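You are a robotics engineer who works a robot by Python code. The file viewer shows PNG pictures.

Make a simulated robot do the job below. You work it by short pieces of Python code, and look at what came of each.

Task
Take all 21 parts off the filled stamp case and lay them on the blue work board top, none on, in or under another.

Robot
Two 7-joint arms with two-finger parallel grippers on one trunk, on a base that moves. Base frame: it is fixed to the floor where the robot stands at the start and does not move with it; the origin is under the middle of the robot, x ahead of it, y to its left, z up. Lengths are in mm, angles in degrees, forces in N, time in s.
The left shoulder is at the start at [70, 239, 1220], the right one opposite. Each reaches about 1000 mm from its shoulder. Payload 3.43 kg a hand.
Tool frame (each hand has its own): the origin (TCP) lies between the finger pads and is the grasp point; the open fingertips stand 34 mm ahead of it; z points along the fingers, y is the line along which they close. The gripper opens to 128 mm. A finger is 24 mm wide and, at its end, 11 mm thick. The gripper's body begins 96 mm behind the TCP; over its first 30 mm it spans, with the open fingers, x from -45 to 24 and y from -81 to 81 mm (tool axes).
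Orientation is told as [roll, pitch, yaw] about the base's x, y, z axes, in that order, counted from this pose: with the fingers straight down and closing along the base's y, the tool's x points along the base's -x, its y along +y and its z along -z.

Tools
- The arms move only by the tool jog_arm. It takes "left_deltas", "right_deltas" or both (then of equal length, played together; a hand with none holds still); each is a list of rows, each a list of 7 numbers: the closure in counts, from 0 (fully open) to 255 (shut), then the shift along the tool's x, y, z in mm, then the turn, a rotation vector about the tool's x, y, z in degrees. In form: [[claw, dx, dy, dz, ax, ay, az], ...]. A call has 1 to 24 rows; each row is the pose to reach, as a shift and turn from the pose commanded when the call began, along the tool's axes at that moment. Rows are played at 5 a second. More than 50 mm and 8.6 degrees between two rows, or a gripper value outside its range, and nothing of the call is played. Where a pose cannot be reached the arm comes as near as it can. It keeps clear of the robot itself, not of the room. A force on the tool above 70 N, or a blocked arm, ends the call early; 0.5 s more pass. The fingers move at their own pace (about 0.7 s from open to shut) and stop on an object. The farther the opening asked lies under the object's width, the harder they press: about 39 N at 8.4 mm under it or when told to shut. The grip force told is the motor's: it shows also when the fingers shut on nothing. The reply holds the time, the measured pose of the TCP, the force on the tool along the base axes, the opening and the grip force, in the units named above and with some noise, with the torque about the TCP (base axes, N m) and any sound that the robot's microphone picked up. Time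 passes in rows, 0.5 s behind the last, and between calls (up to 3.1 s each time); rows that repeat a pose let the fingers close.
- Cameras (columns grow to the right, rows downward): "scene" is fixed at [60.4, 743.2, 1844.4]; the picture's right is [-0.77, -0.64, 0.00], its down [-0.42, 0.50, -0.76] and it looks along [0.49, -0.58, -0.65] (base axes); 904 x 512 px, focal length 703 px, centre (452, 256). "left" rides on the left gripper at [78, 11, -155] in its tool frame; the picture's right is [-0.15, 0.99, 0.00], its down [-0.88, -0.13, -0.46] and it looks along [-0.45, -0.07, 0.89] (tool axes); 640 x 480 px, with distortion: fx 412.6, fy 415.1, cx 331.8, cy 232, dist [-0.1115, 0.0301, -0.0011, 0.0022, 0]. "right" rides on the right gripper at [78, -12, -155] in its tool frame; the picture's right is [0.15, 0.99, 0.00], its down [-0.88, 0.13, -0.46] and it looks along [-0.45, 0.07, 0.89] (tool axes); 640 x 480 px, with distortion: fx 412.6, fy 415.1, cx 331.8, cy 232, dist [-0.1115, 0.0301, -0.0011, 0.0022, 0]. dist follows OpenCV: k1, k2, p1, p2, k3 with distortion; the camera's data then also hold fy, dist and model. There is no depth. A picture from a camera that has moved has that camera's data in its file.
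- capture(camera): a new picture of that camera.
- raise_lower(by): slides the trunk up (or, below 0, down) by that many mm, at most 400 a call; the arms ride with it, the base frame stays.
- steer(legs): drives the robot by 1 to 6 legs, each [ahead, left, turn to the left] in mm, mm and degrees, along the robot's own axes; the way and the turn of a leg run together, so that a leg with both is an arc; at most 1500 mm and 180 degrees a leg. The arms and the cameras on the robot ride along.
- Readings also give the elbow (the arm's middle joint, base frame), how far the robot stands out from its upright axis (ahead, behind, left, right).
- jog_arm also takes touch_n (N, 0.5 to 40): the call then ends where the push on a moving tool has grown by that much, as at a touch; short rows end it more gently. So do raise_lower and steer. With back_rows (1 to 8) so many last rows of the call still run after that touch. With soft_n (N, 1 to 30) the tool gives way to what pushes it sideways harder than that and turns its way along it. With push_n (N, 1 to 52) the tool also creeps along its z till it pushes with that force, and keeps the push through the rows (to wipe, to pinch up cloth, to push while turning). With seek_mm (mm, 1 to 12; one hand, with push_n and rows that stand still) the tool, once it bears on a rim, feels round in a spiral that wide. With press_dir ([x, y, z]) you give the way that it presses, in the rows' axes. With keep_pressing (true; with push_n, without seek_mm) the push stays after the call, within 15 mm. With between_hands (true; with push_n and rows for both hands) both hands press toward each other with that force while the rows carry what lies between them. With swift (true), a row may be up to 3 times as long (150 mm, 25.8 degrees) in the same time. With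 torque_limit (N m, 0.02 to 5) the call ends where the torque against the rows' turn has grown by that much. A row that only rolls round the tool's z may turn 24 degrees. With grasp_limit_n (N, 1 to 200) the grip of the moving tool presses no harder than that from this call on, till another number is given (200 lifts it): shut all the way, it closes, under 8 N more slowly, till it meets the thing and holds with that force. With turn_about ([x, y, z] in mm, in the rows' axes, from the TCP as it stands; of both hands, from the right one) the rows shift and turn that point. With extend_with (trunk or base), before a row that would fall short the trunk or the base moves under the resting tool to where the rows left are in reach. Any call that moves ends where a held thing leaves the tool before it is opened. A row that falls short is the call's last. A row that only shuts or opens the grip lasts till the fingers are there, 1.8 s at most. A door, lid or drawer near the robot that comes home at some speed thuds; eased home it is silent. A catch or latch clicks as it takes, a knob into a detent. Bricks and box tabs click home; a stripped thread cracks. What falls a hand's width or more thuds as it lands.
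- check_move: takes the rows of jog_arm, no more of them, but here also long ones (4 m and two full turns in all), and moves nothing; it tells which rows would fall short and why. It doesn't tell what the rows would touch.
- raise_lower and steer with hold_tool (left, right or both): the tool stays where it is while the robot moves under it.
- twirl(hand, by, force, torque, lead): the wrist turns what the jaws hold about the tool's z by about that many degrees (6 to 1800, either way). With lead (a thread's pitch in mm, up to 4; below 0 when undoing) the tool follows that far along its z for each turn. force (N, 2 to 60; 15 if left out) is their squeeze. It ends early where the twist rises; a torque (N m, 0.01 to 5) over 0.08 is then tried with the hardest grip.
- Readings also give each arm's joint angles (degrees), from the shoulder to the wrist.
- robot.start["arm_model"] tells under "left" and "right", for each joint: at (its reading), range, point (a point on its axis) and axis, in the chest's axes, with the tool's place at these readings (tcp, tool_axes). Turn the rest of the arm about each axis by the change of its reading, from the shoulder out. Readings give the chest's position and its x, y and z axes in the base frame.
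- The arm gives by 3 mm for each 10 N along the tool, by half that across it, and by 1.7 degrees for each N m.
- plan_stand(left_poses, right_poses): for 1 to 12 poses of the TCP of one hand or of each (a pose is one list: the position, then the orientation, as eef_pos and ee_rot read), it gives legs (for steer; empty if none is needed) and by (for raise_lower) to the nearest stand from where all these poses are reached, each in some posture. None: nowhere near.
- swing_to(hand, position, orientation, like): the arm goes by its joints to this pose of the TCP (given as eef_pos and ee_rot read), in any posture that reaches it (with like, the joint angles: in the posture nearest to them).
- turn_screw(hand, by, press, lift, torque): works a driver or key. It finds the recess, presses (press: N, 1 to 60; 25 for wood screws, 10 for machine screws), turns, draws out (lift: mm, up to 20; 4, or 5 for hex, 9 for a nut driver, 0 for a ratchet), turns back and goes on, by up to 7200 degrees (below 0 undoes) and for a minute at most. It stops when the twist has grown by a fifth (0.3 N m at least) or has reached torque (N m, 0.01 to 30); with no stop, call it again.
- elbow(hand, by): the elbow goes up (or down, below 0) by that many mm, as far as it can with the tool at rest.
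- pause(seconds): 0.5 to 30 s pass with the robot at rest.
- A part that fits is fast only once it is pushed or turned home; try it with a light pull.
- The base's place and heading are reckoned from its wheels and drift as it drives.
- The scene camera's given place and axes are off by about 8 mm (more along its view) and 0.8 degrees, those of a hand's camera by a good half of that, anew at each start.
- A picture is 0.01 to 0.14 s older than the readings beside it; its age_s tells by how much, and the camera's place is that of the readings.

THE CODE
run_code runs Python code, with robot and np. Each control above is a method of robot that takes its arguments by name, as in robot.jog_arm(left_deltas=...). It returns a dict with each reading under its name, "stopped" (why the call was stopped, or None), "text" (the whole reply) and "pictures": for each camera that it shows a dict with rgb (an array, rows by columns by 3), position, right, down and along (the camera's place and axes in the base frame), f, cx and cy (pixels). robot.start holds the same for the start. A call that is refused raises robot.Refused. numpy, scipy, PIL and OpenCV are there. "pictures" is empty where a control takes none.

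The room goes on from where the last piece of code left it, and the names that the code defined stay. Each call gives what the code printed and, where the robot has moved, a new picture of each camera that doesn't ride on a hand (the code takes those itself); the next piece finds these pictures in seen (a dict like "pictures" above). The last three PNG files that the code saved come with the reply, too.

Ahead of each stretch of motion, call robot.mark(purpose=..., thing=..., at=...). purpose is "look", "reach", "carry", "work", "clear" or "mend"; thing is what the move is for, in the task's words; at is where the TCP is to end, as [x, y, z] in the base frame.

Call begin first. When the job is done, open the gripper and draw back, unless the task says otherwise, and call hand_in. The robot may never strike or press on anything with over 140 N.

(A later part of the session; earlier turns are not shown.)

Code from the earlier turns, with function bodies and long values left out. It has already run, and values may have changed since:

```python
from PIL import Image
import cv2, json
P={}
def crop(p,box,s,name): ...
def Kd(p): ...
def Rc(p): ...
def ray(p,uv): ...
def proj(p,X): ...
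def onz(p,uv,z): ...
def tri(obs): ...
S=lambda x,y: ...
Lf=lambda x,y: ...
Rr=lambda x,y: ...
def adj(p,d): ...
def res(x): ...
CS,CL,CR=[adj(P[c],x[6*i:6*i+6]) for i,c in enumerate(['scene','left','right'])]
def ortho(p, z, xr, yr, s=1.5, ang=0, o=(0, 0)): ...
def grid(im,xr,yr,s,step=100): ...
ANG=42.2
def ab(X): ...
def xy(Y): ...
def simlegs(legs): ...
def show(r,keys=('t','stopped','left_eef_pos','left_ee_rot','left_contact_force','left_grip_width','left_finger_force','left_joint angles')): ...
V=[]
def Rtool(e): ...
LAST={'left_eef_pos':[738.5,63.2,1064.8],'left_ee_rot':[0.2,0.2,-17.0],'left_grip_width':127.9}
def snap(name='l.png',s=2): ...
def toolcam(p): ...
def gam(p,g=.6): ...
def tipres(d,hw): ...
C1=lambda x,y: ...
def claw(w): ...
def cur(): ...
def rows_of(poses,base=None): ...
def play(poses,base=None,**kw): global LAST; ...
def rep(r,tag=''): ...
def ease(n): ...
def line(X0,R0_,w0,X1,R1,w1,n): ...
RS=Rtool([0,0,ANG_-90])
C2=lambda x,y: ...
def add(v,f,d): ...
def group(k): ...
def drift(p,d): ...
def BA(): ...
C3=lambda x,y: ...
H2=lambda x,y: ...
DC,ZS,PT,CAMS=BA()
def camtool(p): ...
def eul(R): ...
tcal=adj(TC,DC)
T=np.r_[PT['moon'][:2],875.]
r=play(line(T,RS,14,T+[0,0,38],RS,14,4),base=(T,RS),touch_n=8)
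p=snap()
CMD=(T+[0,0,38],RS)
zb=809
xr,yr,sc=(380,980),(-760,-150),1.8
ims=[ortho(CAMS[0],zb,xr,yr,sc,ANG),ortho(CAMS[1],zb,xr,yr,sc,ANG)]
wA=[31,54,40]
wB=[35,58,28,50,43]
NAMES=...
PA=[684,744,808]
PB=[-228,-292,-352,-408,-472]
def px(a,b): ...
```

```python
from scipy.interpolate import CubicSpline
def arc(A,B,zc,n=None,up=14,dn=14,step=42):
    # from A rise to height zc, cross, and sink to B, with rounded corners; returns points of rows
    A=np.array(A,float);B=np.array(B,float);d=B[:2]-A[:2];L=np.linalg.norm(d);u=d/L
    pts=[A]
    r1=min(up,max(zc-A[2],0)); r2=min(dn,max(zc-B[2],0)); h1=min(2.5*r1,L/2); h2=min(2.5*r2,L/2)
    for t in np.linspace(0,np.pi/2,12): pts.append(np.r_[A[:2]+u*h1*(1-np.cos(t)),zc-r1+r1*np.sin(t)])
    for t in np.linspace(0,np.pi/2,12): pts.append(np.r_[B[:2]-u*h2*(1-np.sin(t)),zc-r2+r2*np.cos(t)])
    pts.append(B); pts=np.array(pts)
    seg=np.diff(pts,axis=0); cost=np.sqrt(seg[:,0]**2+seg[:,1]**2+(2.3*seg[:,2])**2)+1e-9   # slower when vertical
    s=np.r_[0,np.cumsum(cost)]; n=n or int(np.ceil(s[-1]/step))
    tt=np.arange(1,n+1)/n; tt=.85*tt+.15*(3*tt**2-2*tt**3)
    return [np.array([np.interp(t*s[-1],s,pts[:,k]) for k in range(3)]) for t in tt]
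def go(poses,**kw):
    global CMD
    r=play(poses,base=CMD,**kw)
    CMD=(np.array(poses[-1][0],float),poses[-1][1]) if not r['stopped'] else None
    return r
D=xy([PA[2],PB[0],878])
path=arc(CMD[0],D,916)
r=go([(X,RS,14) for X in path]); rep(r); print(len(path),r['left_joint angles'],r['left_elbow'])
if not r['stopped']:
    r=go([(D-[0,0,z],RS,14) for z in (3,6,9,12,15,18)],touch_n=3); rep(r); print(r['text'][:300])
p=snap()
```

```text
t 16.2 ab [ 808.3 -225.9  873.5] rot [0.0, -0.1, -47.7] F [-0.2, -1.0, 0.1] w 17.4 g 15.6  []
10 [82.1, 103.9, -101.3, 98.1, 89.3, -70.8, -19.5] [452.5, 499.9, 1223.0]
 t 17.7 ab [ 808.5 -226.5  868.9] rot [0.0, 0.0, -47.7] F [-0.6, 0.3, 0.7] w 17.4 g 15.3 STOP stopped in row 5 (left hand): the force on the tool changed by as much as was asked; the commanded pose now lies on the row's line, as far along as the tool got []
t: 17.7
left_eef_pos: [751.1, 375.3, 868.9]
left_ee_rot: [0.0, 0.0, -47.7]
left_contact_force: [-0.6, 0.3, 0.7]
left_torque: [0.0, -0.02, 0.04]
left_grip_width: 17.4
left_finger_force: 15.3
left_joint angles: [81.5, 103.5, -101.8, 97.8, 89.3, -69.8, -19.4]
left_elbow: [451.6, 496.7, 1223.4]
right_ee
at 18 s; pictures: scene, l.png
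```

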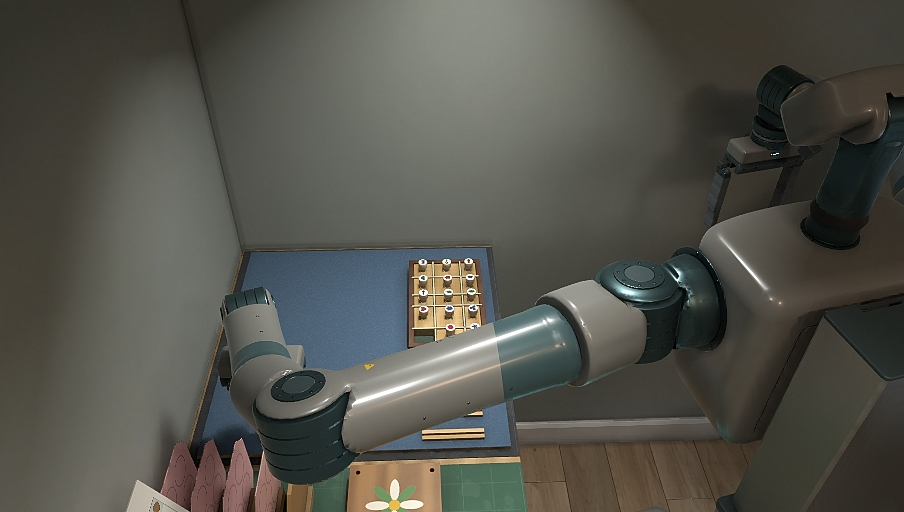

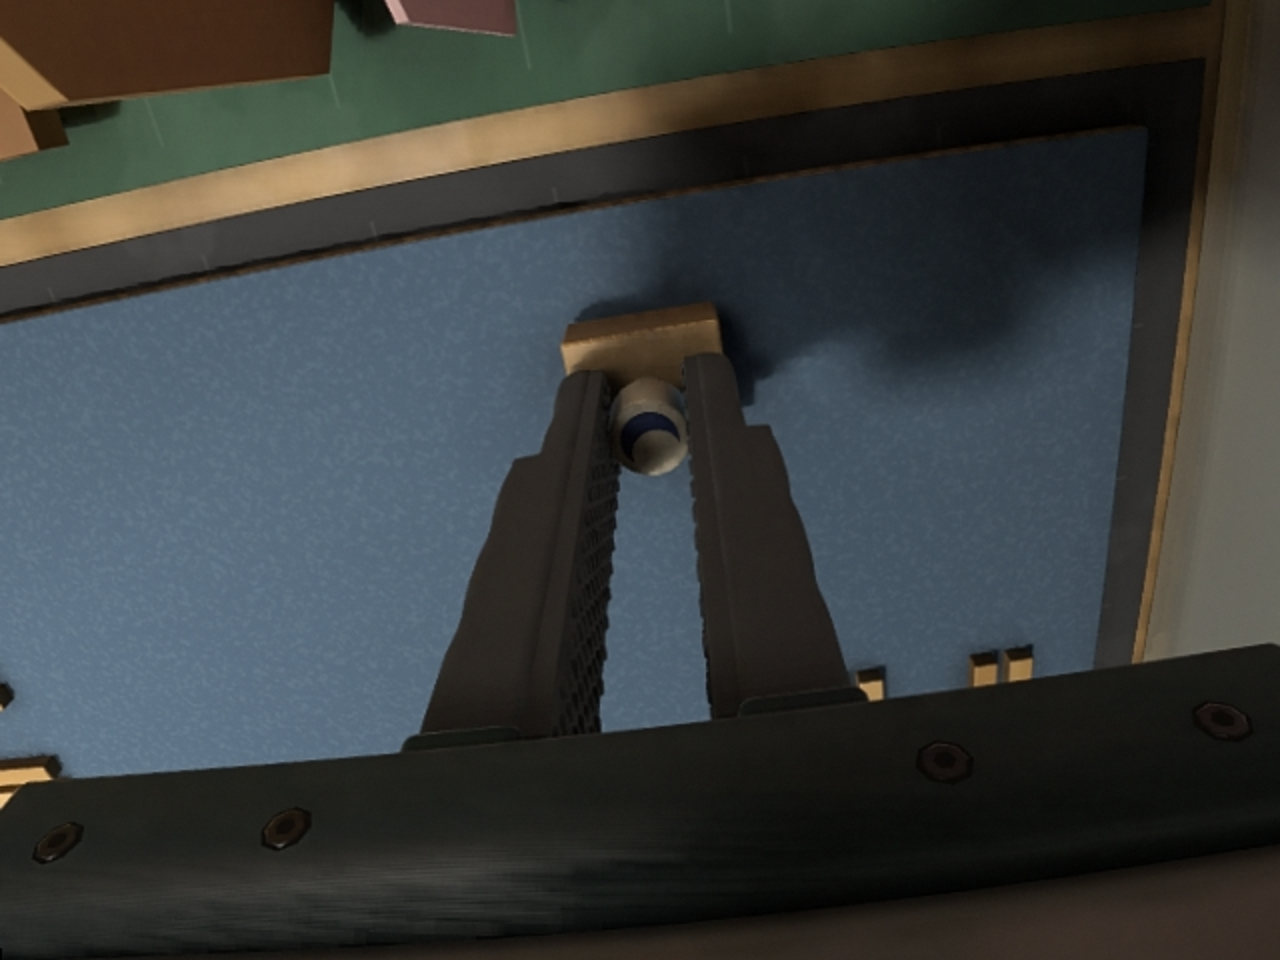

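```python
Xc,Rcm=camtool(p); print('cam-derived',ab(Xc),eul(Rcm),LAST['chest position'],LAST['chest axes'])
ZP=869.
KN={}
for i in range(3):
    for j in range(5):
        k=NAMES[i][j]
        KN[k]=PT[k][:2] if k in PT else (PT['fish'][:2]*(1-.479)+PT['crown'][:2]*.479)
CMD=(np.r_[D[:2],869.],RS)
def mk(purpose,thing,X): robot.mark(purpose=purpose,thing=thing,at=np.round(X,1).tolist())
X0=CMD[0]; G=np.r_[KN['heart'],875.]
mk('clear','moon stamp',X0+[0,0,20])
r=go([(X0,RS,26),(X0+[0,0,3],RS,32),(X0+[0,0,18],RS,32)]); rep(r)
mk('reach','heart stamp',G)
path=arc(CMD[0],G,912,up=12,dn=10)
r=go([(X,RS,32) for X in path]); rep(r); print(len(path),ab(G))
p=snap(); Xc,Rcm=camtool(p); print('cam-derived',ab(Xc),eul(Rcm),LAST['chest position'],LAST['chest axes'])
crop(gam(p,.55),(200,90,440,290),6,'f.png')
```

```text
cam-derived [ 807.48 -226.42  868.44] [ -0.23  -0.   -47.68] [85.6, -53.1, 1219.0] [[0.829, -0.5593, -0.0025], [0.5593, 0.829, -0.0016], [0.0029, -0.0001, 1.0]]
 t 19.1 ab [ 808.6 -226.6  888.5] rot [-0.1, 0.0, -47.7] F [1.0, 0.6, -0.3] w 31.7 g 0.0  []
 t 22.0 ab [ 552.8 -477.4  877.4] rot [0.0, -0.1, -47.6] F [-0.3, -0.4, -0.8] w 31.7 g 0.1  []
12 [ 552.09 -478.04  875.  ]
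cam-derived [ 553.33 -476.3   877.6 ] [ -0.11  -0.06 -47.59] [86.8, -55.5, 1218.8] [[0.829, -0.5593, -0.0035], [0.5593, 0.829, -0.0008], [0.0033, -0.0013, 1.0]]
at 22 s; pictures: scene, l.png, f.png
```

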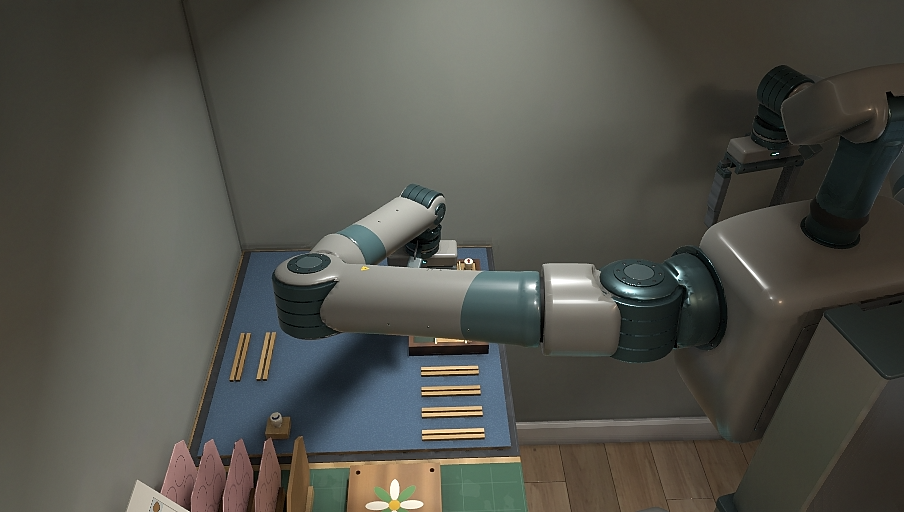

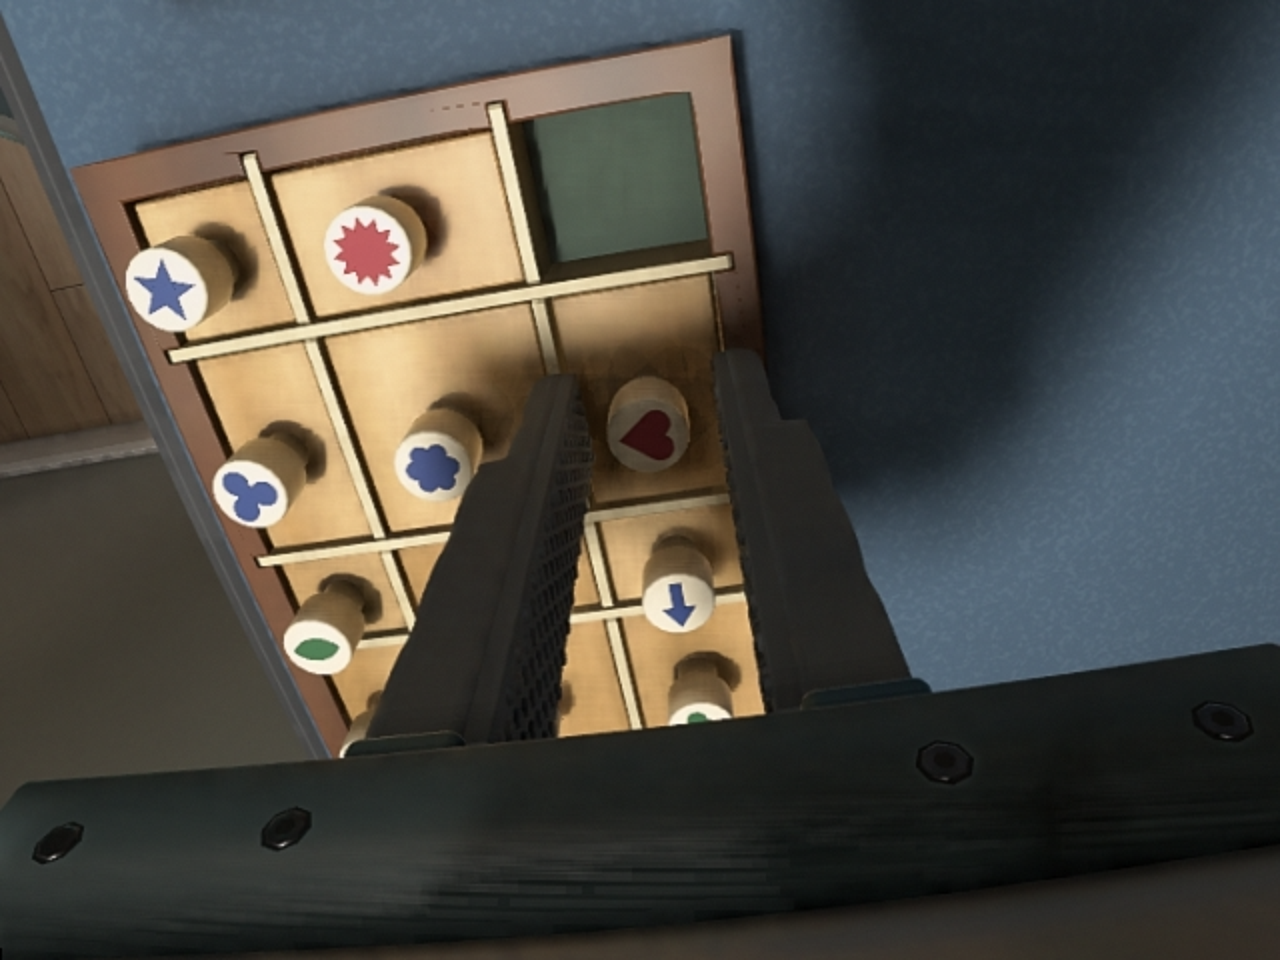

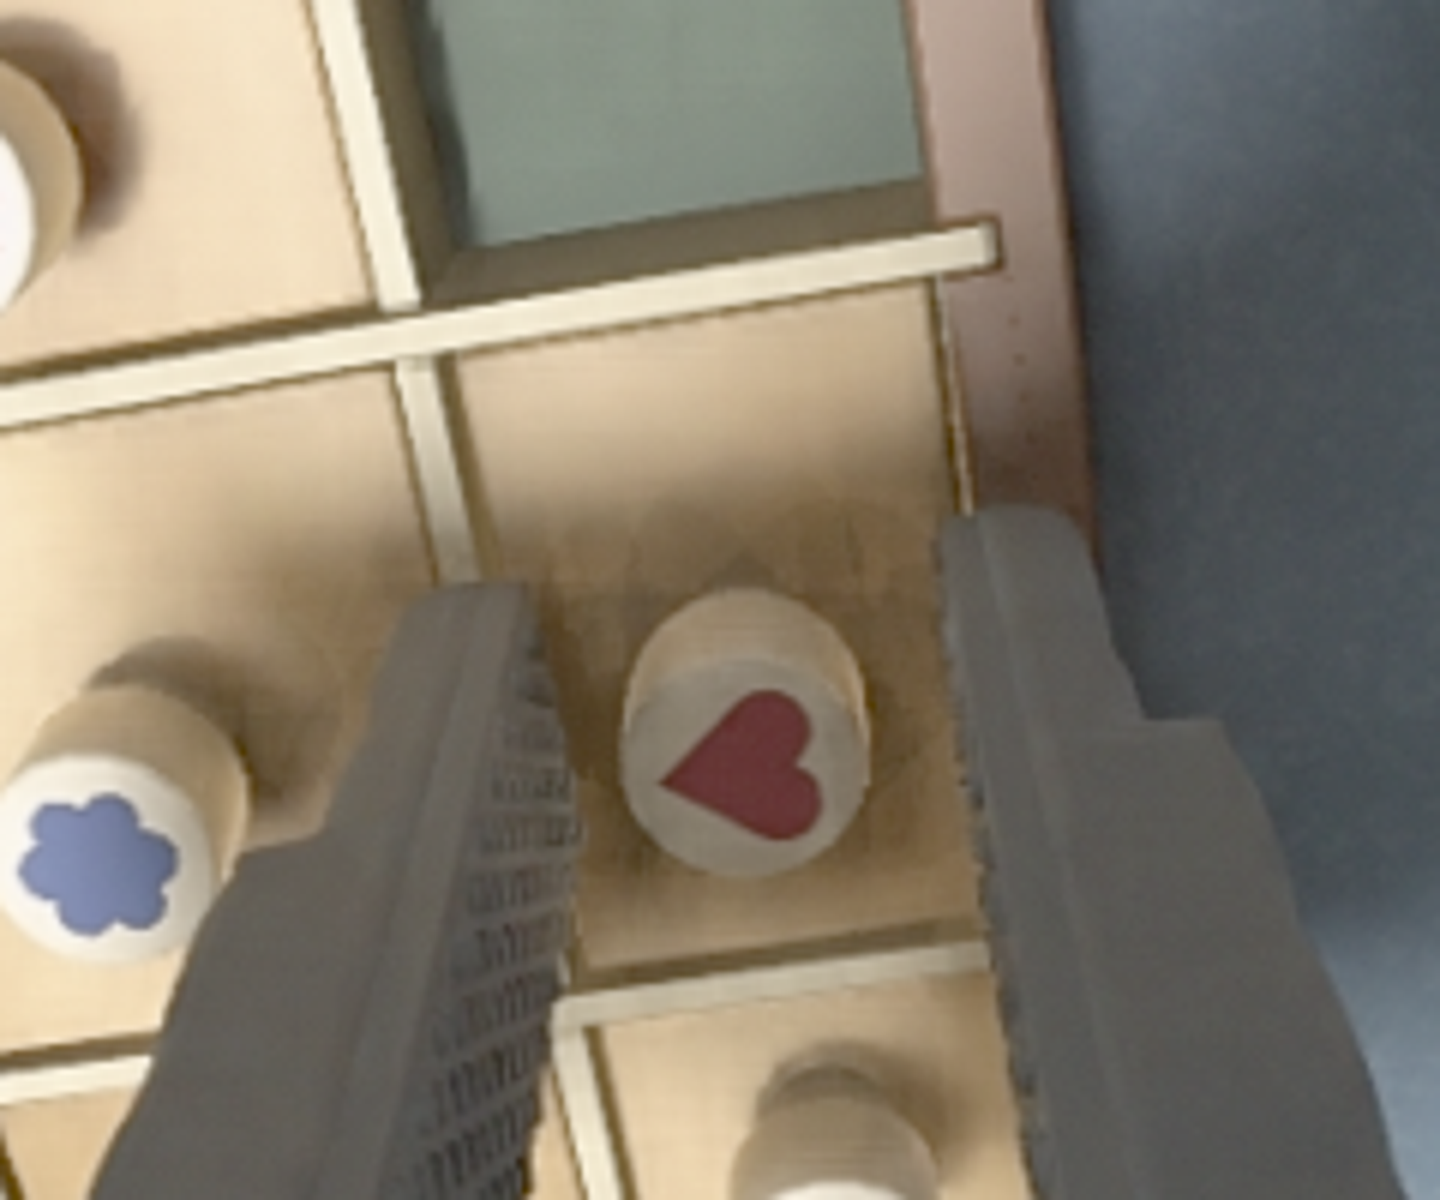

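```python
ZG=875.5
WO,WC=32,14
LOG=[]
def rebase(w=1.0,axes=(1,1,1)):
    global CMD
    X=np.array(LAST['left_eef_pos'],float); CMD=(CMD[0]+w*np.array(axes)*(X-CMD[0]),CMD[1])
def take(k,i,j,zc=914,dxy=(0,0)):
    global CMD
    G=np.r_[KN[k]+dxy,ZG]
    D=xy([PA[i],PB[j],ZP+7])
    mk('carry',k+' stamp',np.r_[D[:2],ZP])
    rows=[(G,RS,WO-6),(G,RS,WC),(G+[0,0,7],RS,WC),(G+[0,0,20],RS,WC)]
    rows+=[(X,RS,WC) for X in arc(G+[0,0,20],D,zc,up=10,dn=14)]
    r=go(rows); rep(r,'over '+k); LOG.append((k,np.array(r['left_eef_pos'])-D))
    assert not r['stopped'] and 16<r['left_grip_width']<20 and r['left_finger_force']>8
    r=go([(D-[0,0,z],RS,WC) for z in (4,7,10,13,16)],touch_n=2.5); rep(r,'down'); 
    assert r['stopped'] and 'force on the tool changed' in r['stopped'] and abs(r['left_eef_pos'][2]-ZP)<4.5
    CMD=(np.r_[D[:2],r['left_eef_pos'][2]],RS); X0=CMD[0]
    mk('clear',k+' stamp',X0+[0,0,20])
    r=go([(X0,RS,WO),(X0+[0,0,7],RS,WO),(X0+[0,0,20],RS,WO)]); assert not r['stopped']
    LOG.append(('clear',np.array(r['left_eef_pos'])-CMD[0])); rebase(.5)
def reach(k,zc=910):
    G=np.r_[KN[k],ZG]; mk('reach',k+' stamp',G)
    r=go([(X,RS,WO) for X in arc(CMD[0],G,zc,up=12,dn=9)]); rep(r,'at '+k); assert not r['stopped']
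    LOG.append(('reach',np.array(r['left_eef_pos'])-G)); rebase(.5)
    p=snap(None); return p
rebase(.7)
take('heart',2,1)
p=reach('arrow')
crop(gam(p,.55),(200,90,440,290),6,'f.png')
for k,e in LOG: print(k,ab(e))
```

```text
over heart t 25.5 ab [ 806.8 -291.4  876. ] rot [-0.1, -0.1, -47.6] F [-0.2, -0.4, -0.7] w 17.5 g 15.8  []
down t 26.6 ab [ 808.5 -290.9  871. ] rot [-0.1, -0.1, -47.6] F [0.9, -0.5, -0.1] w 17.5 g 15.7 STOP stopped in row 3 (left hand): the force on the tool changed by as much as was asked; the commanded pose now lies on the row's line, as far along as the tool got []
at arrow t 30.8 ab [ 553.5 -526.5  874.4] rot [-0.2, 0.1, -47.6] F [-0.4, 0.1, 1.0] w 33.0 g 0.1  []
heart [-1.2   0.63  0.  ]
clear [-0.71 -0.62  2.  ]
reach [ 1.11 -0.11 -1.1 ]
at 31 s; pictures: scene, f.png
```

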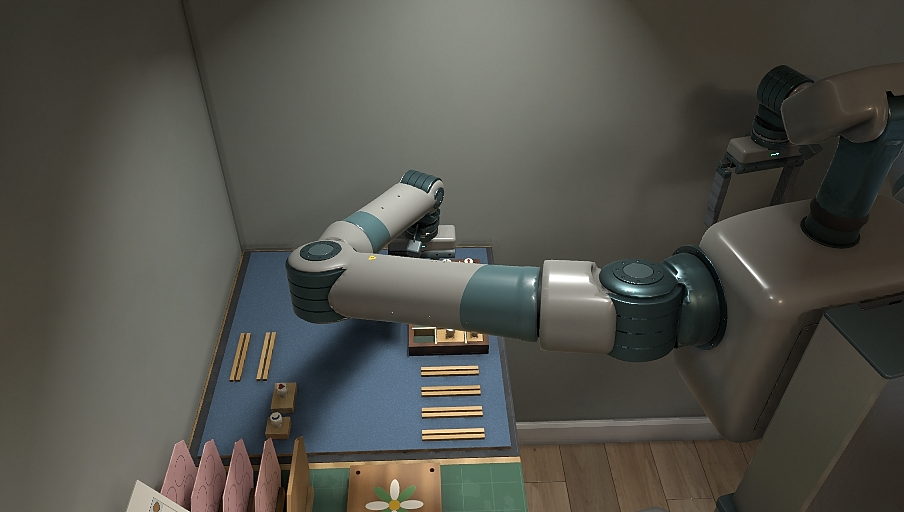

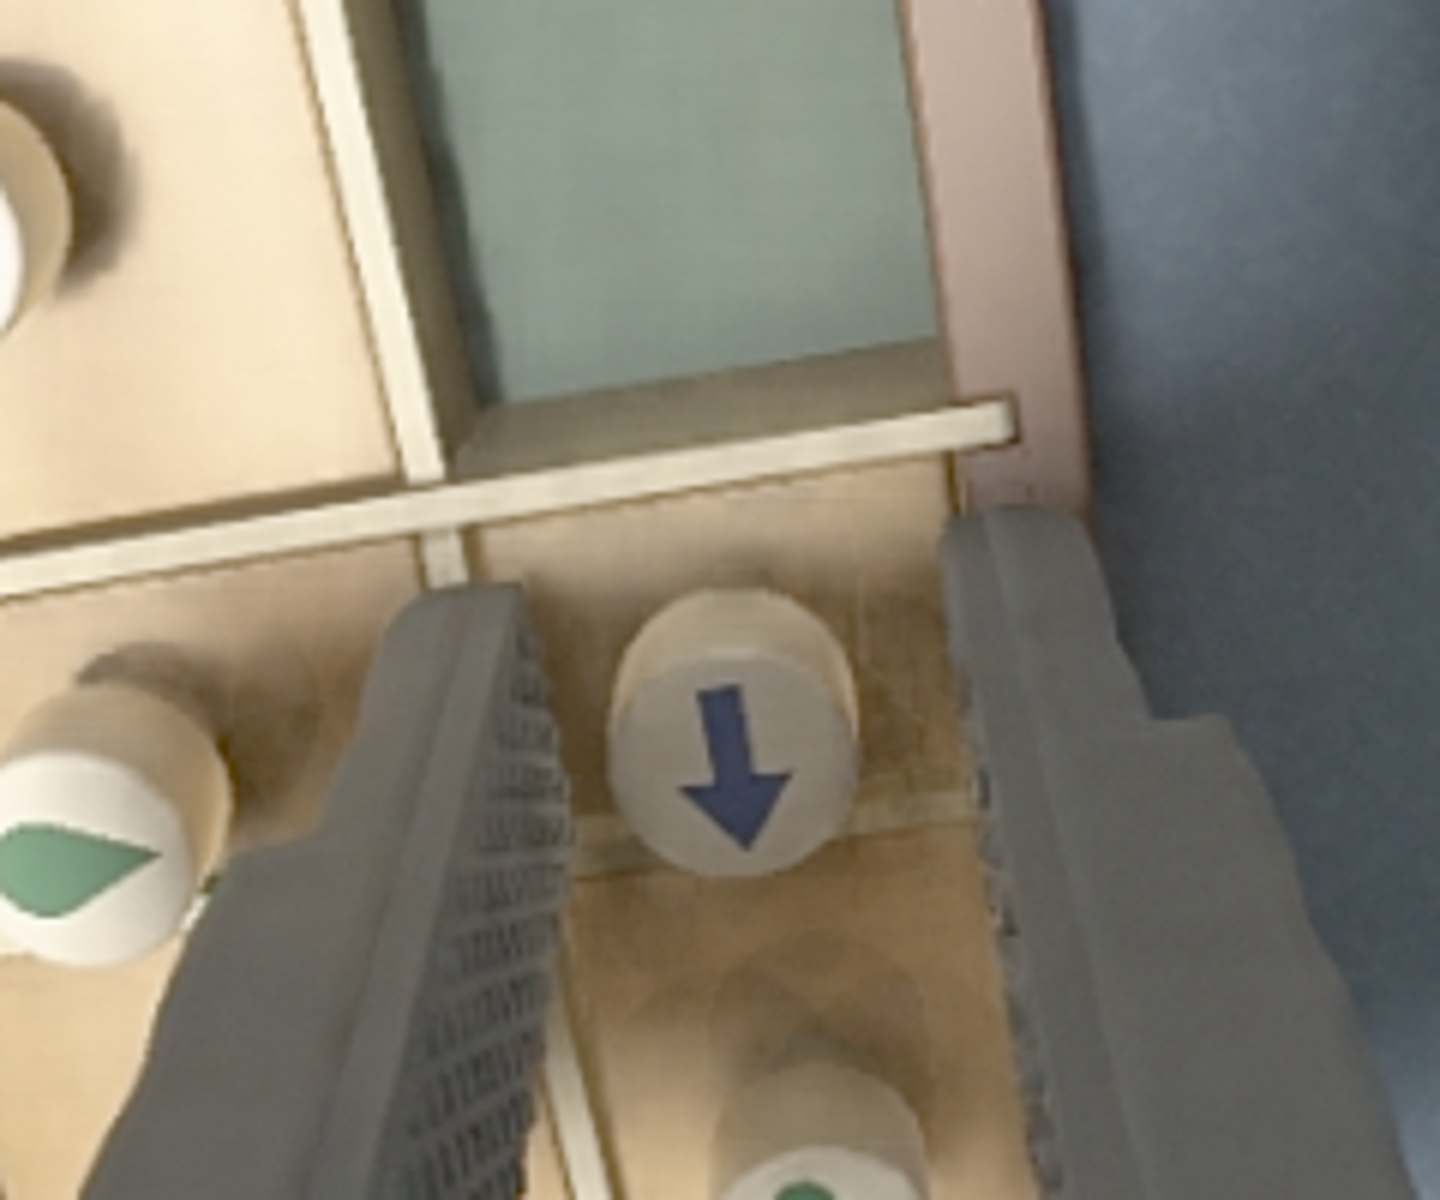

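```python
from scipy.ndimage import map_coordinates, gaussian_filter
def knobfit(p,c0=(324.5,217.5),rng=9):
    im=np.log(p['rgb'].astype(float)+8)
    th=np.radians(np.linspace(-12,192,70)); best=(-1,)
    g=[gaussian_filter(im[...,c],.6) for c in range(3)]
    U,Vv=np.meshgrid(np.arange(-rng,rng+.1,.25)+c0[0],np.arange(-rng,rng+.1,.5)+c0[1])
    def samp(dr):
        xs=U[...,None]+(20.6+dr)*np.cos(th); ys=Vv[...,None]+(19.0+dr)*np.sin(th)
        return np.stack([map_coordinates(q,[ys,xs],order=1) for q in g],-1)
    d=samp(-.9)-samp(.9); ch=np.abs(d[...,2]-d[...,0])+.5*np.abs(d.mean(-1))
    sc=np.sqrt(ch).mean(-1); i=np.unravel_index(sc.argmax(),sc.shape)
    return np.array([U[i],Vv[i]]),sc.max()
for q in V[2:]:
    if q['w']>25: print(knobfit(q))
HELD=onz(tcal,C3(750,770),18.9)[0]; print(HELD)
def centre(k,p,tile=None):
    global CMD
    uv,sc=knobfit(p); o=onz(tcal,uv,18.9)[0]-HELD
    print('  knob',k,uv,round(sc,2),'tool offset',o[:2])
    assert abs(o[1])<3.2 and abs(o[0])<3.6
    e=RS@np.array([.5*o[0],o[1],0])
    CMD=(np.r_[KN[k]-e[:2],CMD[0][2]],RS)
    im=cv2.resize(gam(p,.55)['rgb'][150:280,260:390],None,fx=3,fy=3,interpolation=cv2.INTER_CUBIC)
    cv2.ellipse(im,(int((uv[0]-260+.5)*3),int((uv[1]-150+.5)*3)),(62,57),0,0,360,(255,0,0),1); TILES.append(im)
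TILES=[]
def tiles(): Image.fromarray(np.hstack(TILES[-4:])).save('f.png')
centre('arrow',p)
take('arrow',2,2); p=reach('club'); centre('club',p)
take('club',2,3); p=reach('crown'); centre('crown',p)
tiles()
```

```text
(array([327.5, 217.5]), np.float64(0.5437958003154375))
(array([323.5, 216.5]), np.float64(0.7520423929974192))
(array([321.75, 217.  ]), np.float64(0.7059383255560857))
[-0.68  0.1  18.9 ]
  knob arrow [321.75 217.  ] 0.71 tool offset [ 0.65 -1.2 ]
over arrow t 34.1 ab [ 807.9 -351.5  874.5] rot [0.1, -0.1, -47.6] F [-0.7, -0.6, 0.2] w 17.4 g 15.5  []
down t 35.4 ab [ 807.5 -352.1  869.3] rot [0.0, -0.1, -47.6] F [0.2, 1.6, -0.3] w 17.4 g 16.1 STOP stopped in row 4 (left hand): the force on the tool changed by as much as was asked; the commanded pose now lies on the row's line, as far along as the tool got []
at club t 39.6 ab [ 551.9 -568.9  876.4] rot [0.1, -0.2, -47.5] F [1.0, 0.3, 0.0] w 31.7 g 0.1  []
  knob club [328.25 218.5 ] 0.82 tool offset [-0.54  1.6 ]
over club t 42.9 ab [ 809.3 -407.   877.6] rot [0.2, -0.2, -47.5] F [0.0, -0.4, -0.2] w 17.9 g 15.8  []
down t 44.2 ab [ 809.  -406.7  869.6] rot [0.2, -0.1, -47.5] F [0.5, 0.6, -0.3] w 17.9 g 15.5 STOP stopped in row 4 (left hand): the force on the tool changed by as much as was asked; the commanded pose now lies on the row's line, as far along as the tool got []
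at crown t 48.3 ab [ 551.9 -621.1  873.9] rot [0.1, 0.0, -47.7] F [-0.2, -0.6, 0.1] w 32.7 g 0.1  []
  knob crown [330.75 217.5 ] 0.93 tool offset [-0.22  2.8 ]
at 48 s; pictures: scene, f.png
```

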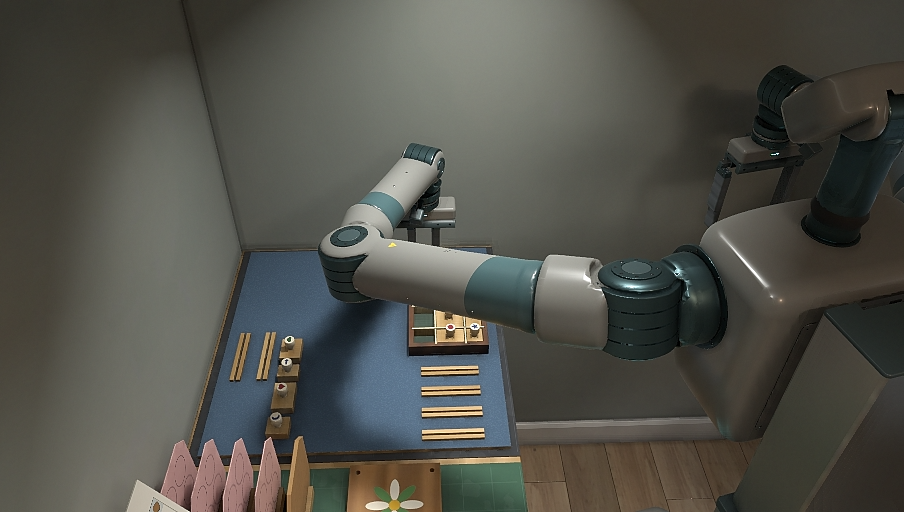

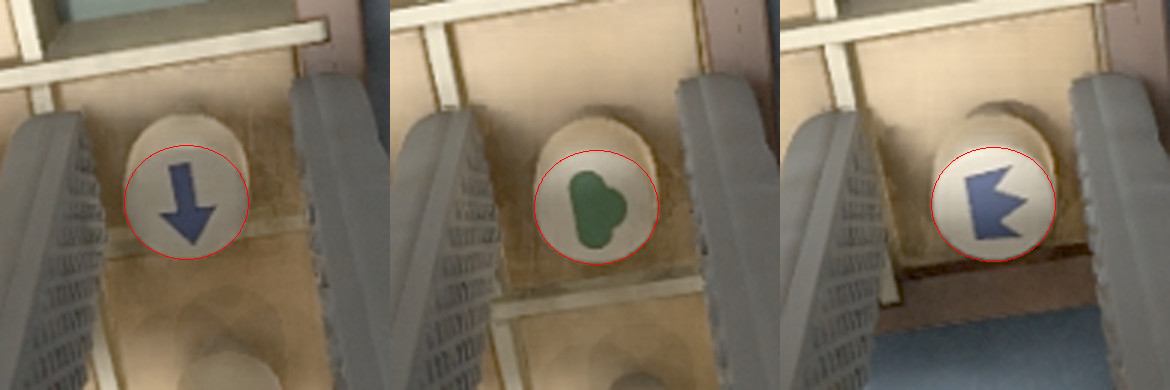

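```python
p2=snap(); print(knobfit(p2),ab(camtool(p2)[0]),ab(camtool(p)[0]),p2['age_s'],p['age_s'])
for k,e in LOG: print(k,ab(e))
```

```text
(array([330.75, 217.5 ]), np.float64(0.9348128708165823)) [ 551.2  -621.35  874.37] [ 551.2  -621.35  874.37] 0.026 0.026
heart [-1.2   0.63  0.  ]
clear [-0.71 -0.62  2.  ]
reach [ 1.11 -0.11 -1.1 ]
arrow [-0.1   0.51 -1.5 ]
clear [-1.81 -0.63  0.4 ]
reach [-0.63  1.61  0.9 ]
club [1.27 1.   1.6 ]
clear [2.54 1.07 0.3 ]
reach [-1.08  0.79 -1.6 ]
at 48 s; pictures: l.png
```

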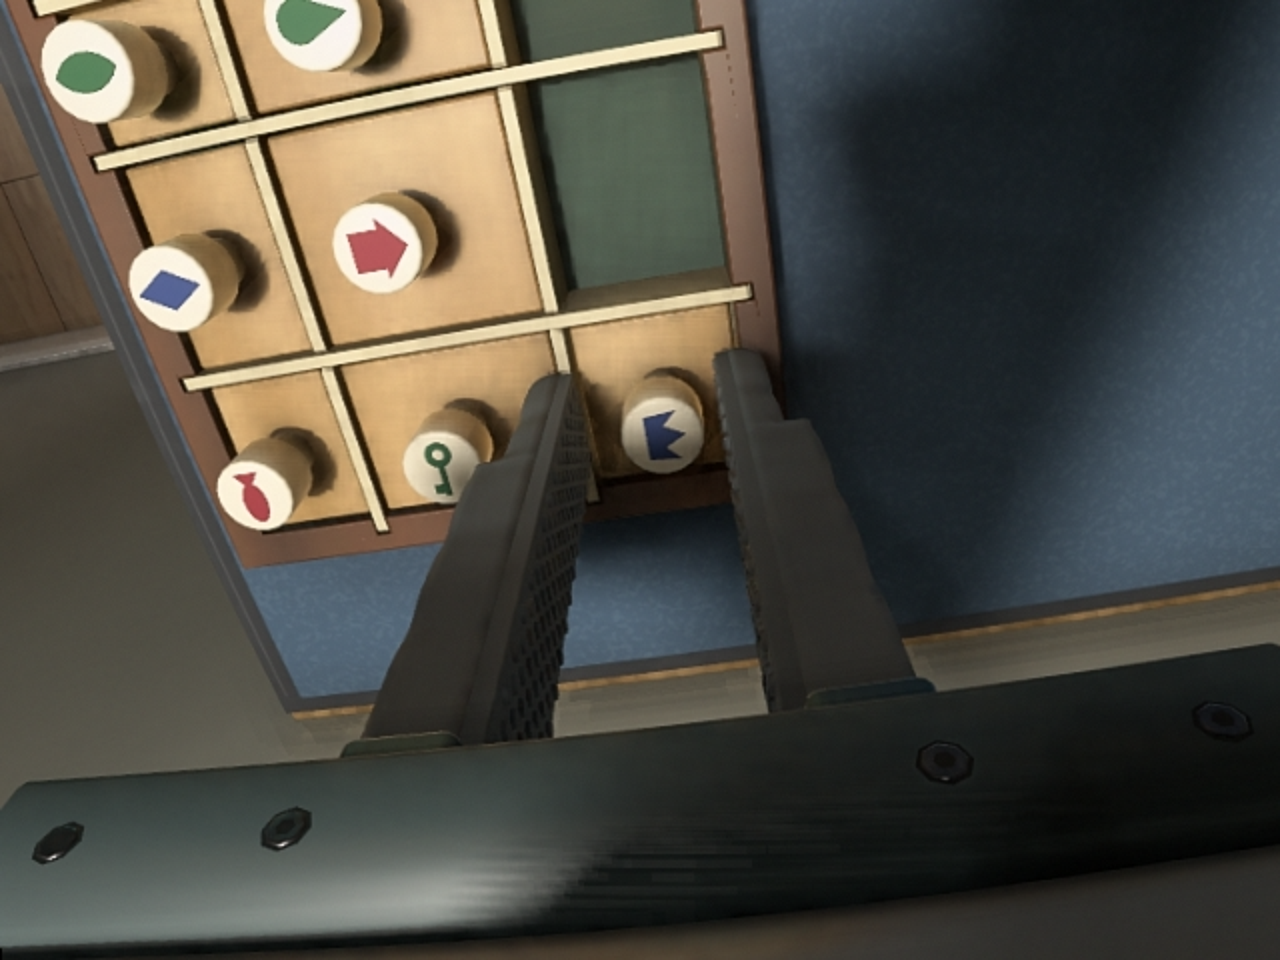

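```python
ZP=869.5
def take(k,i,j,zc=914):
    global CMD
    G=np.r_[KN[k],ZG]
    D=xy([PA[i],PB[j],ZP+6])
    mk('carry',k+' stamp',np.r_[D[:2],ZP])
    rows=[(G,RS,WO-6),(G,RS,WC),(G+[0,0,7],RS,WC),(G+[0,0,20],RS,WC)]
    rows+=[(X,RS,WC) for X in arc(G+[0,0,20],D,zc,up=10,dn=14)]
    r=go(rows); rep(r,'over '+k); LOG.append((k,np.array(r['left_eef_pos'])-D))
    assert not r['stopped'] and 16<r['left_grip_width']<20 and r['left_finger_force']>8
    r=go([(D-[0,0,z],RS,WC) for z in (4,7,10,13,16)],touch_n=2.5); print('  down',ab(r['left_eef_pos']),r['left_contact_force'],str(r['stopped'])[:16])
    assert r['stopped'] and 'force on the tool changed' in r['stopped'] and abs(r['left_eef_pos'][2]-ZP)<4.5
    CMD=(np.r_[D[:2],r['left_eef_pos'][2]],RS); X0=CMD[0]
    mk('clear',k+' stamp',X0+[0,0,20])
    r=go([(X0,RS,WO),(X0+[0,0,7],RS,WO),(X0+[0,0,20],RS,WO)]); assert not r['stopped']
    LOG.append(('clear',np.array(r['left_eef_pos'])-CMD[0])); rebase(.4,(0,0,1))
def nxt(k):
    p=reach(k); centre(k,p); return p
take('crown',2,4); nxt('sun')
take('sun',1,0); nxt('flower')
take('flower',1,1); nxt('drop')
take('drop',1,2); nxt('house')
tiles()
```

```text
over crown t 51.7 ab [ 813.2 -471.4  874.2] rot [0.0, 0.0, -47.7] F [0.5, -0.5, 0.2] w 17.9 g 15.2  []
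  down [ 811.5  -471.38  867.2 ] [-0.2, 0.2, -0.7] stopped in row 4
at sun t 57.2 ab [ 501.3 -427.3  878.7] rot [0.0, -0.1, -47.5] F [0.6, -0.4, 0.2] w 31.8 g 0.1  []
  knob sun [318.75 215.5 ] 0.6 tool offset [ 1.59 -2.42]
over sun t 60.7 ab [ 746.  -227.9  875.5] rot [0.0, -0.1, -47.5] F [-0.1, 0.7, -0.7] w 17.6 g 15.5  []
  down [ 745.06 -227.41  872.1 ] [-0.6, -0.5, 1.2] stopped in row 3
at flower t 65.9 ab [ 501.1 -477.4  875.9] rot [0.1, 0.0, -47.5] F [-0.5, 0.5, 0.4] w 31.6 g 0.0  []
  knob flower [325.5 220. ] 0.68 tool offset [-1.09  0.25]
over flower t 69.8 ab [ 744.1 -290.9  879.4] rot [0.0, -0.5, -47.5] F [-0.4, 0.1, 11.6] w 17.5 g 17.5  []
  down [ 744.33 -290.74  867.7 ] [0.0, -0.4, -0.3] stopped in row 5
at drop t 75.6 ab [ 499.3 -527.4  877.4] rot [0.0, 0.1, -47.5] F [-0.1, -0.2, 0.1] w 33.0 g 0.1  []
  knob drop [329.5 213.5] 0.74 tool offset [1.82 2.54]
over drop t 79.0 ab [ 747.6 -351.5  872.2] rot [0.0, 0.0, -47.5] F [0.3, -0.4, -0.3] w 17.7 g 15.8  []
  down [ 746.5  -351.02  871.1 ] [0.1, 0.1, 0.5] stopped in row 3
at house t 84.2 ab [ 504.6 -570.6  875.8] rot [0.1, -0.1, -47.4] F [0.2, 0.5, 0.3] w 31.7 g 0.1  []
  knob house [321. 218.] 0.86 tool offset [ 0.21 -1.62]
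at 84 s; pictures: scene, f.png
```

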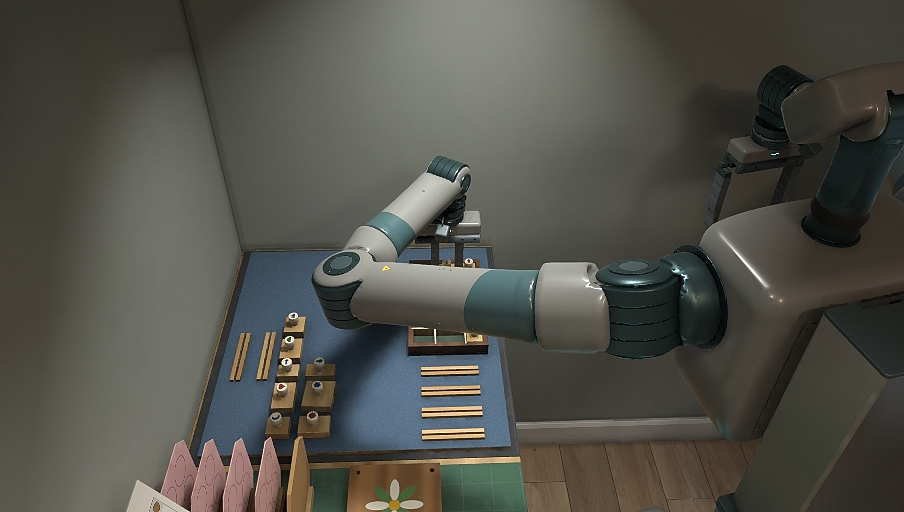

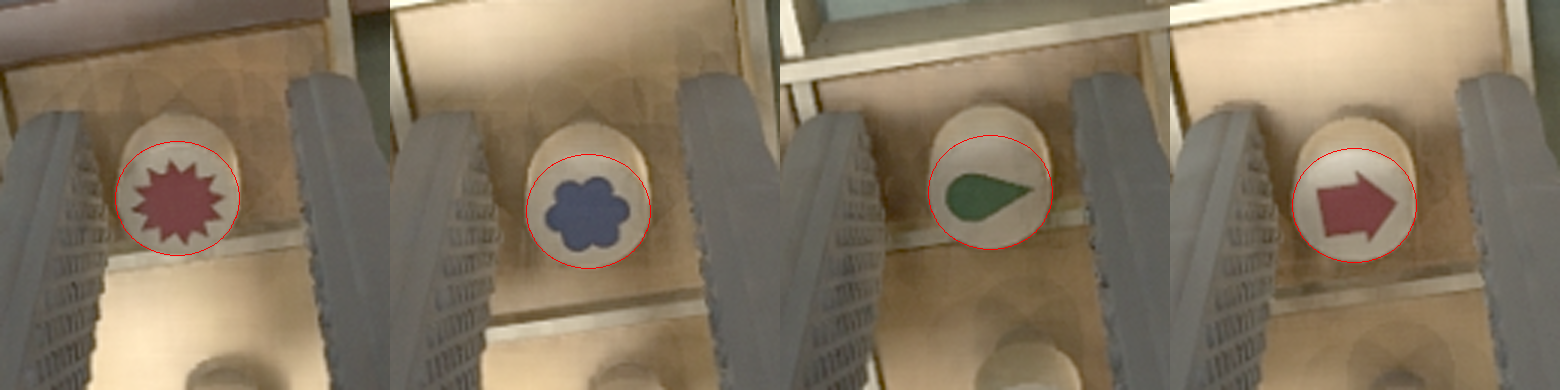

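```python
sc=seen['scene']
a1=Image.fromarray(gam(sc,.7)['rgb']).crop((245,300,355,450)).resize((880,1200),Image.BICUBIC); a1.save('s.png')
b1=Image.fromarray(gam(sc,.7)['rgb']).crop((400,320,500,380)).resize((1000,600),Image.BICUBIC)
b2=Image.fromarray(gam(P['scene'],.7)['rgb']).crop((400,320,500,380)).resize((1000,600),Image.BICUBIC)
im=Image.new('RGB',(1000,1200)); im.paste(b1,(0,0)); im.paste(b2,(0,600)); im.save('f.png')
im=Image.new('RGB',(1280,960))
for n,q in enumerate(V[-4:]): im.paste(Image.fromarray(gam(q,.7)['rgb']),(640*(n%2),480*(n//2)))
im.save('l.png')
```

```text
at 84 s; pictures: s.png, f.png, l.png
```

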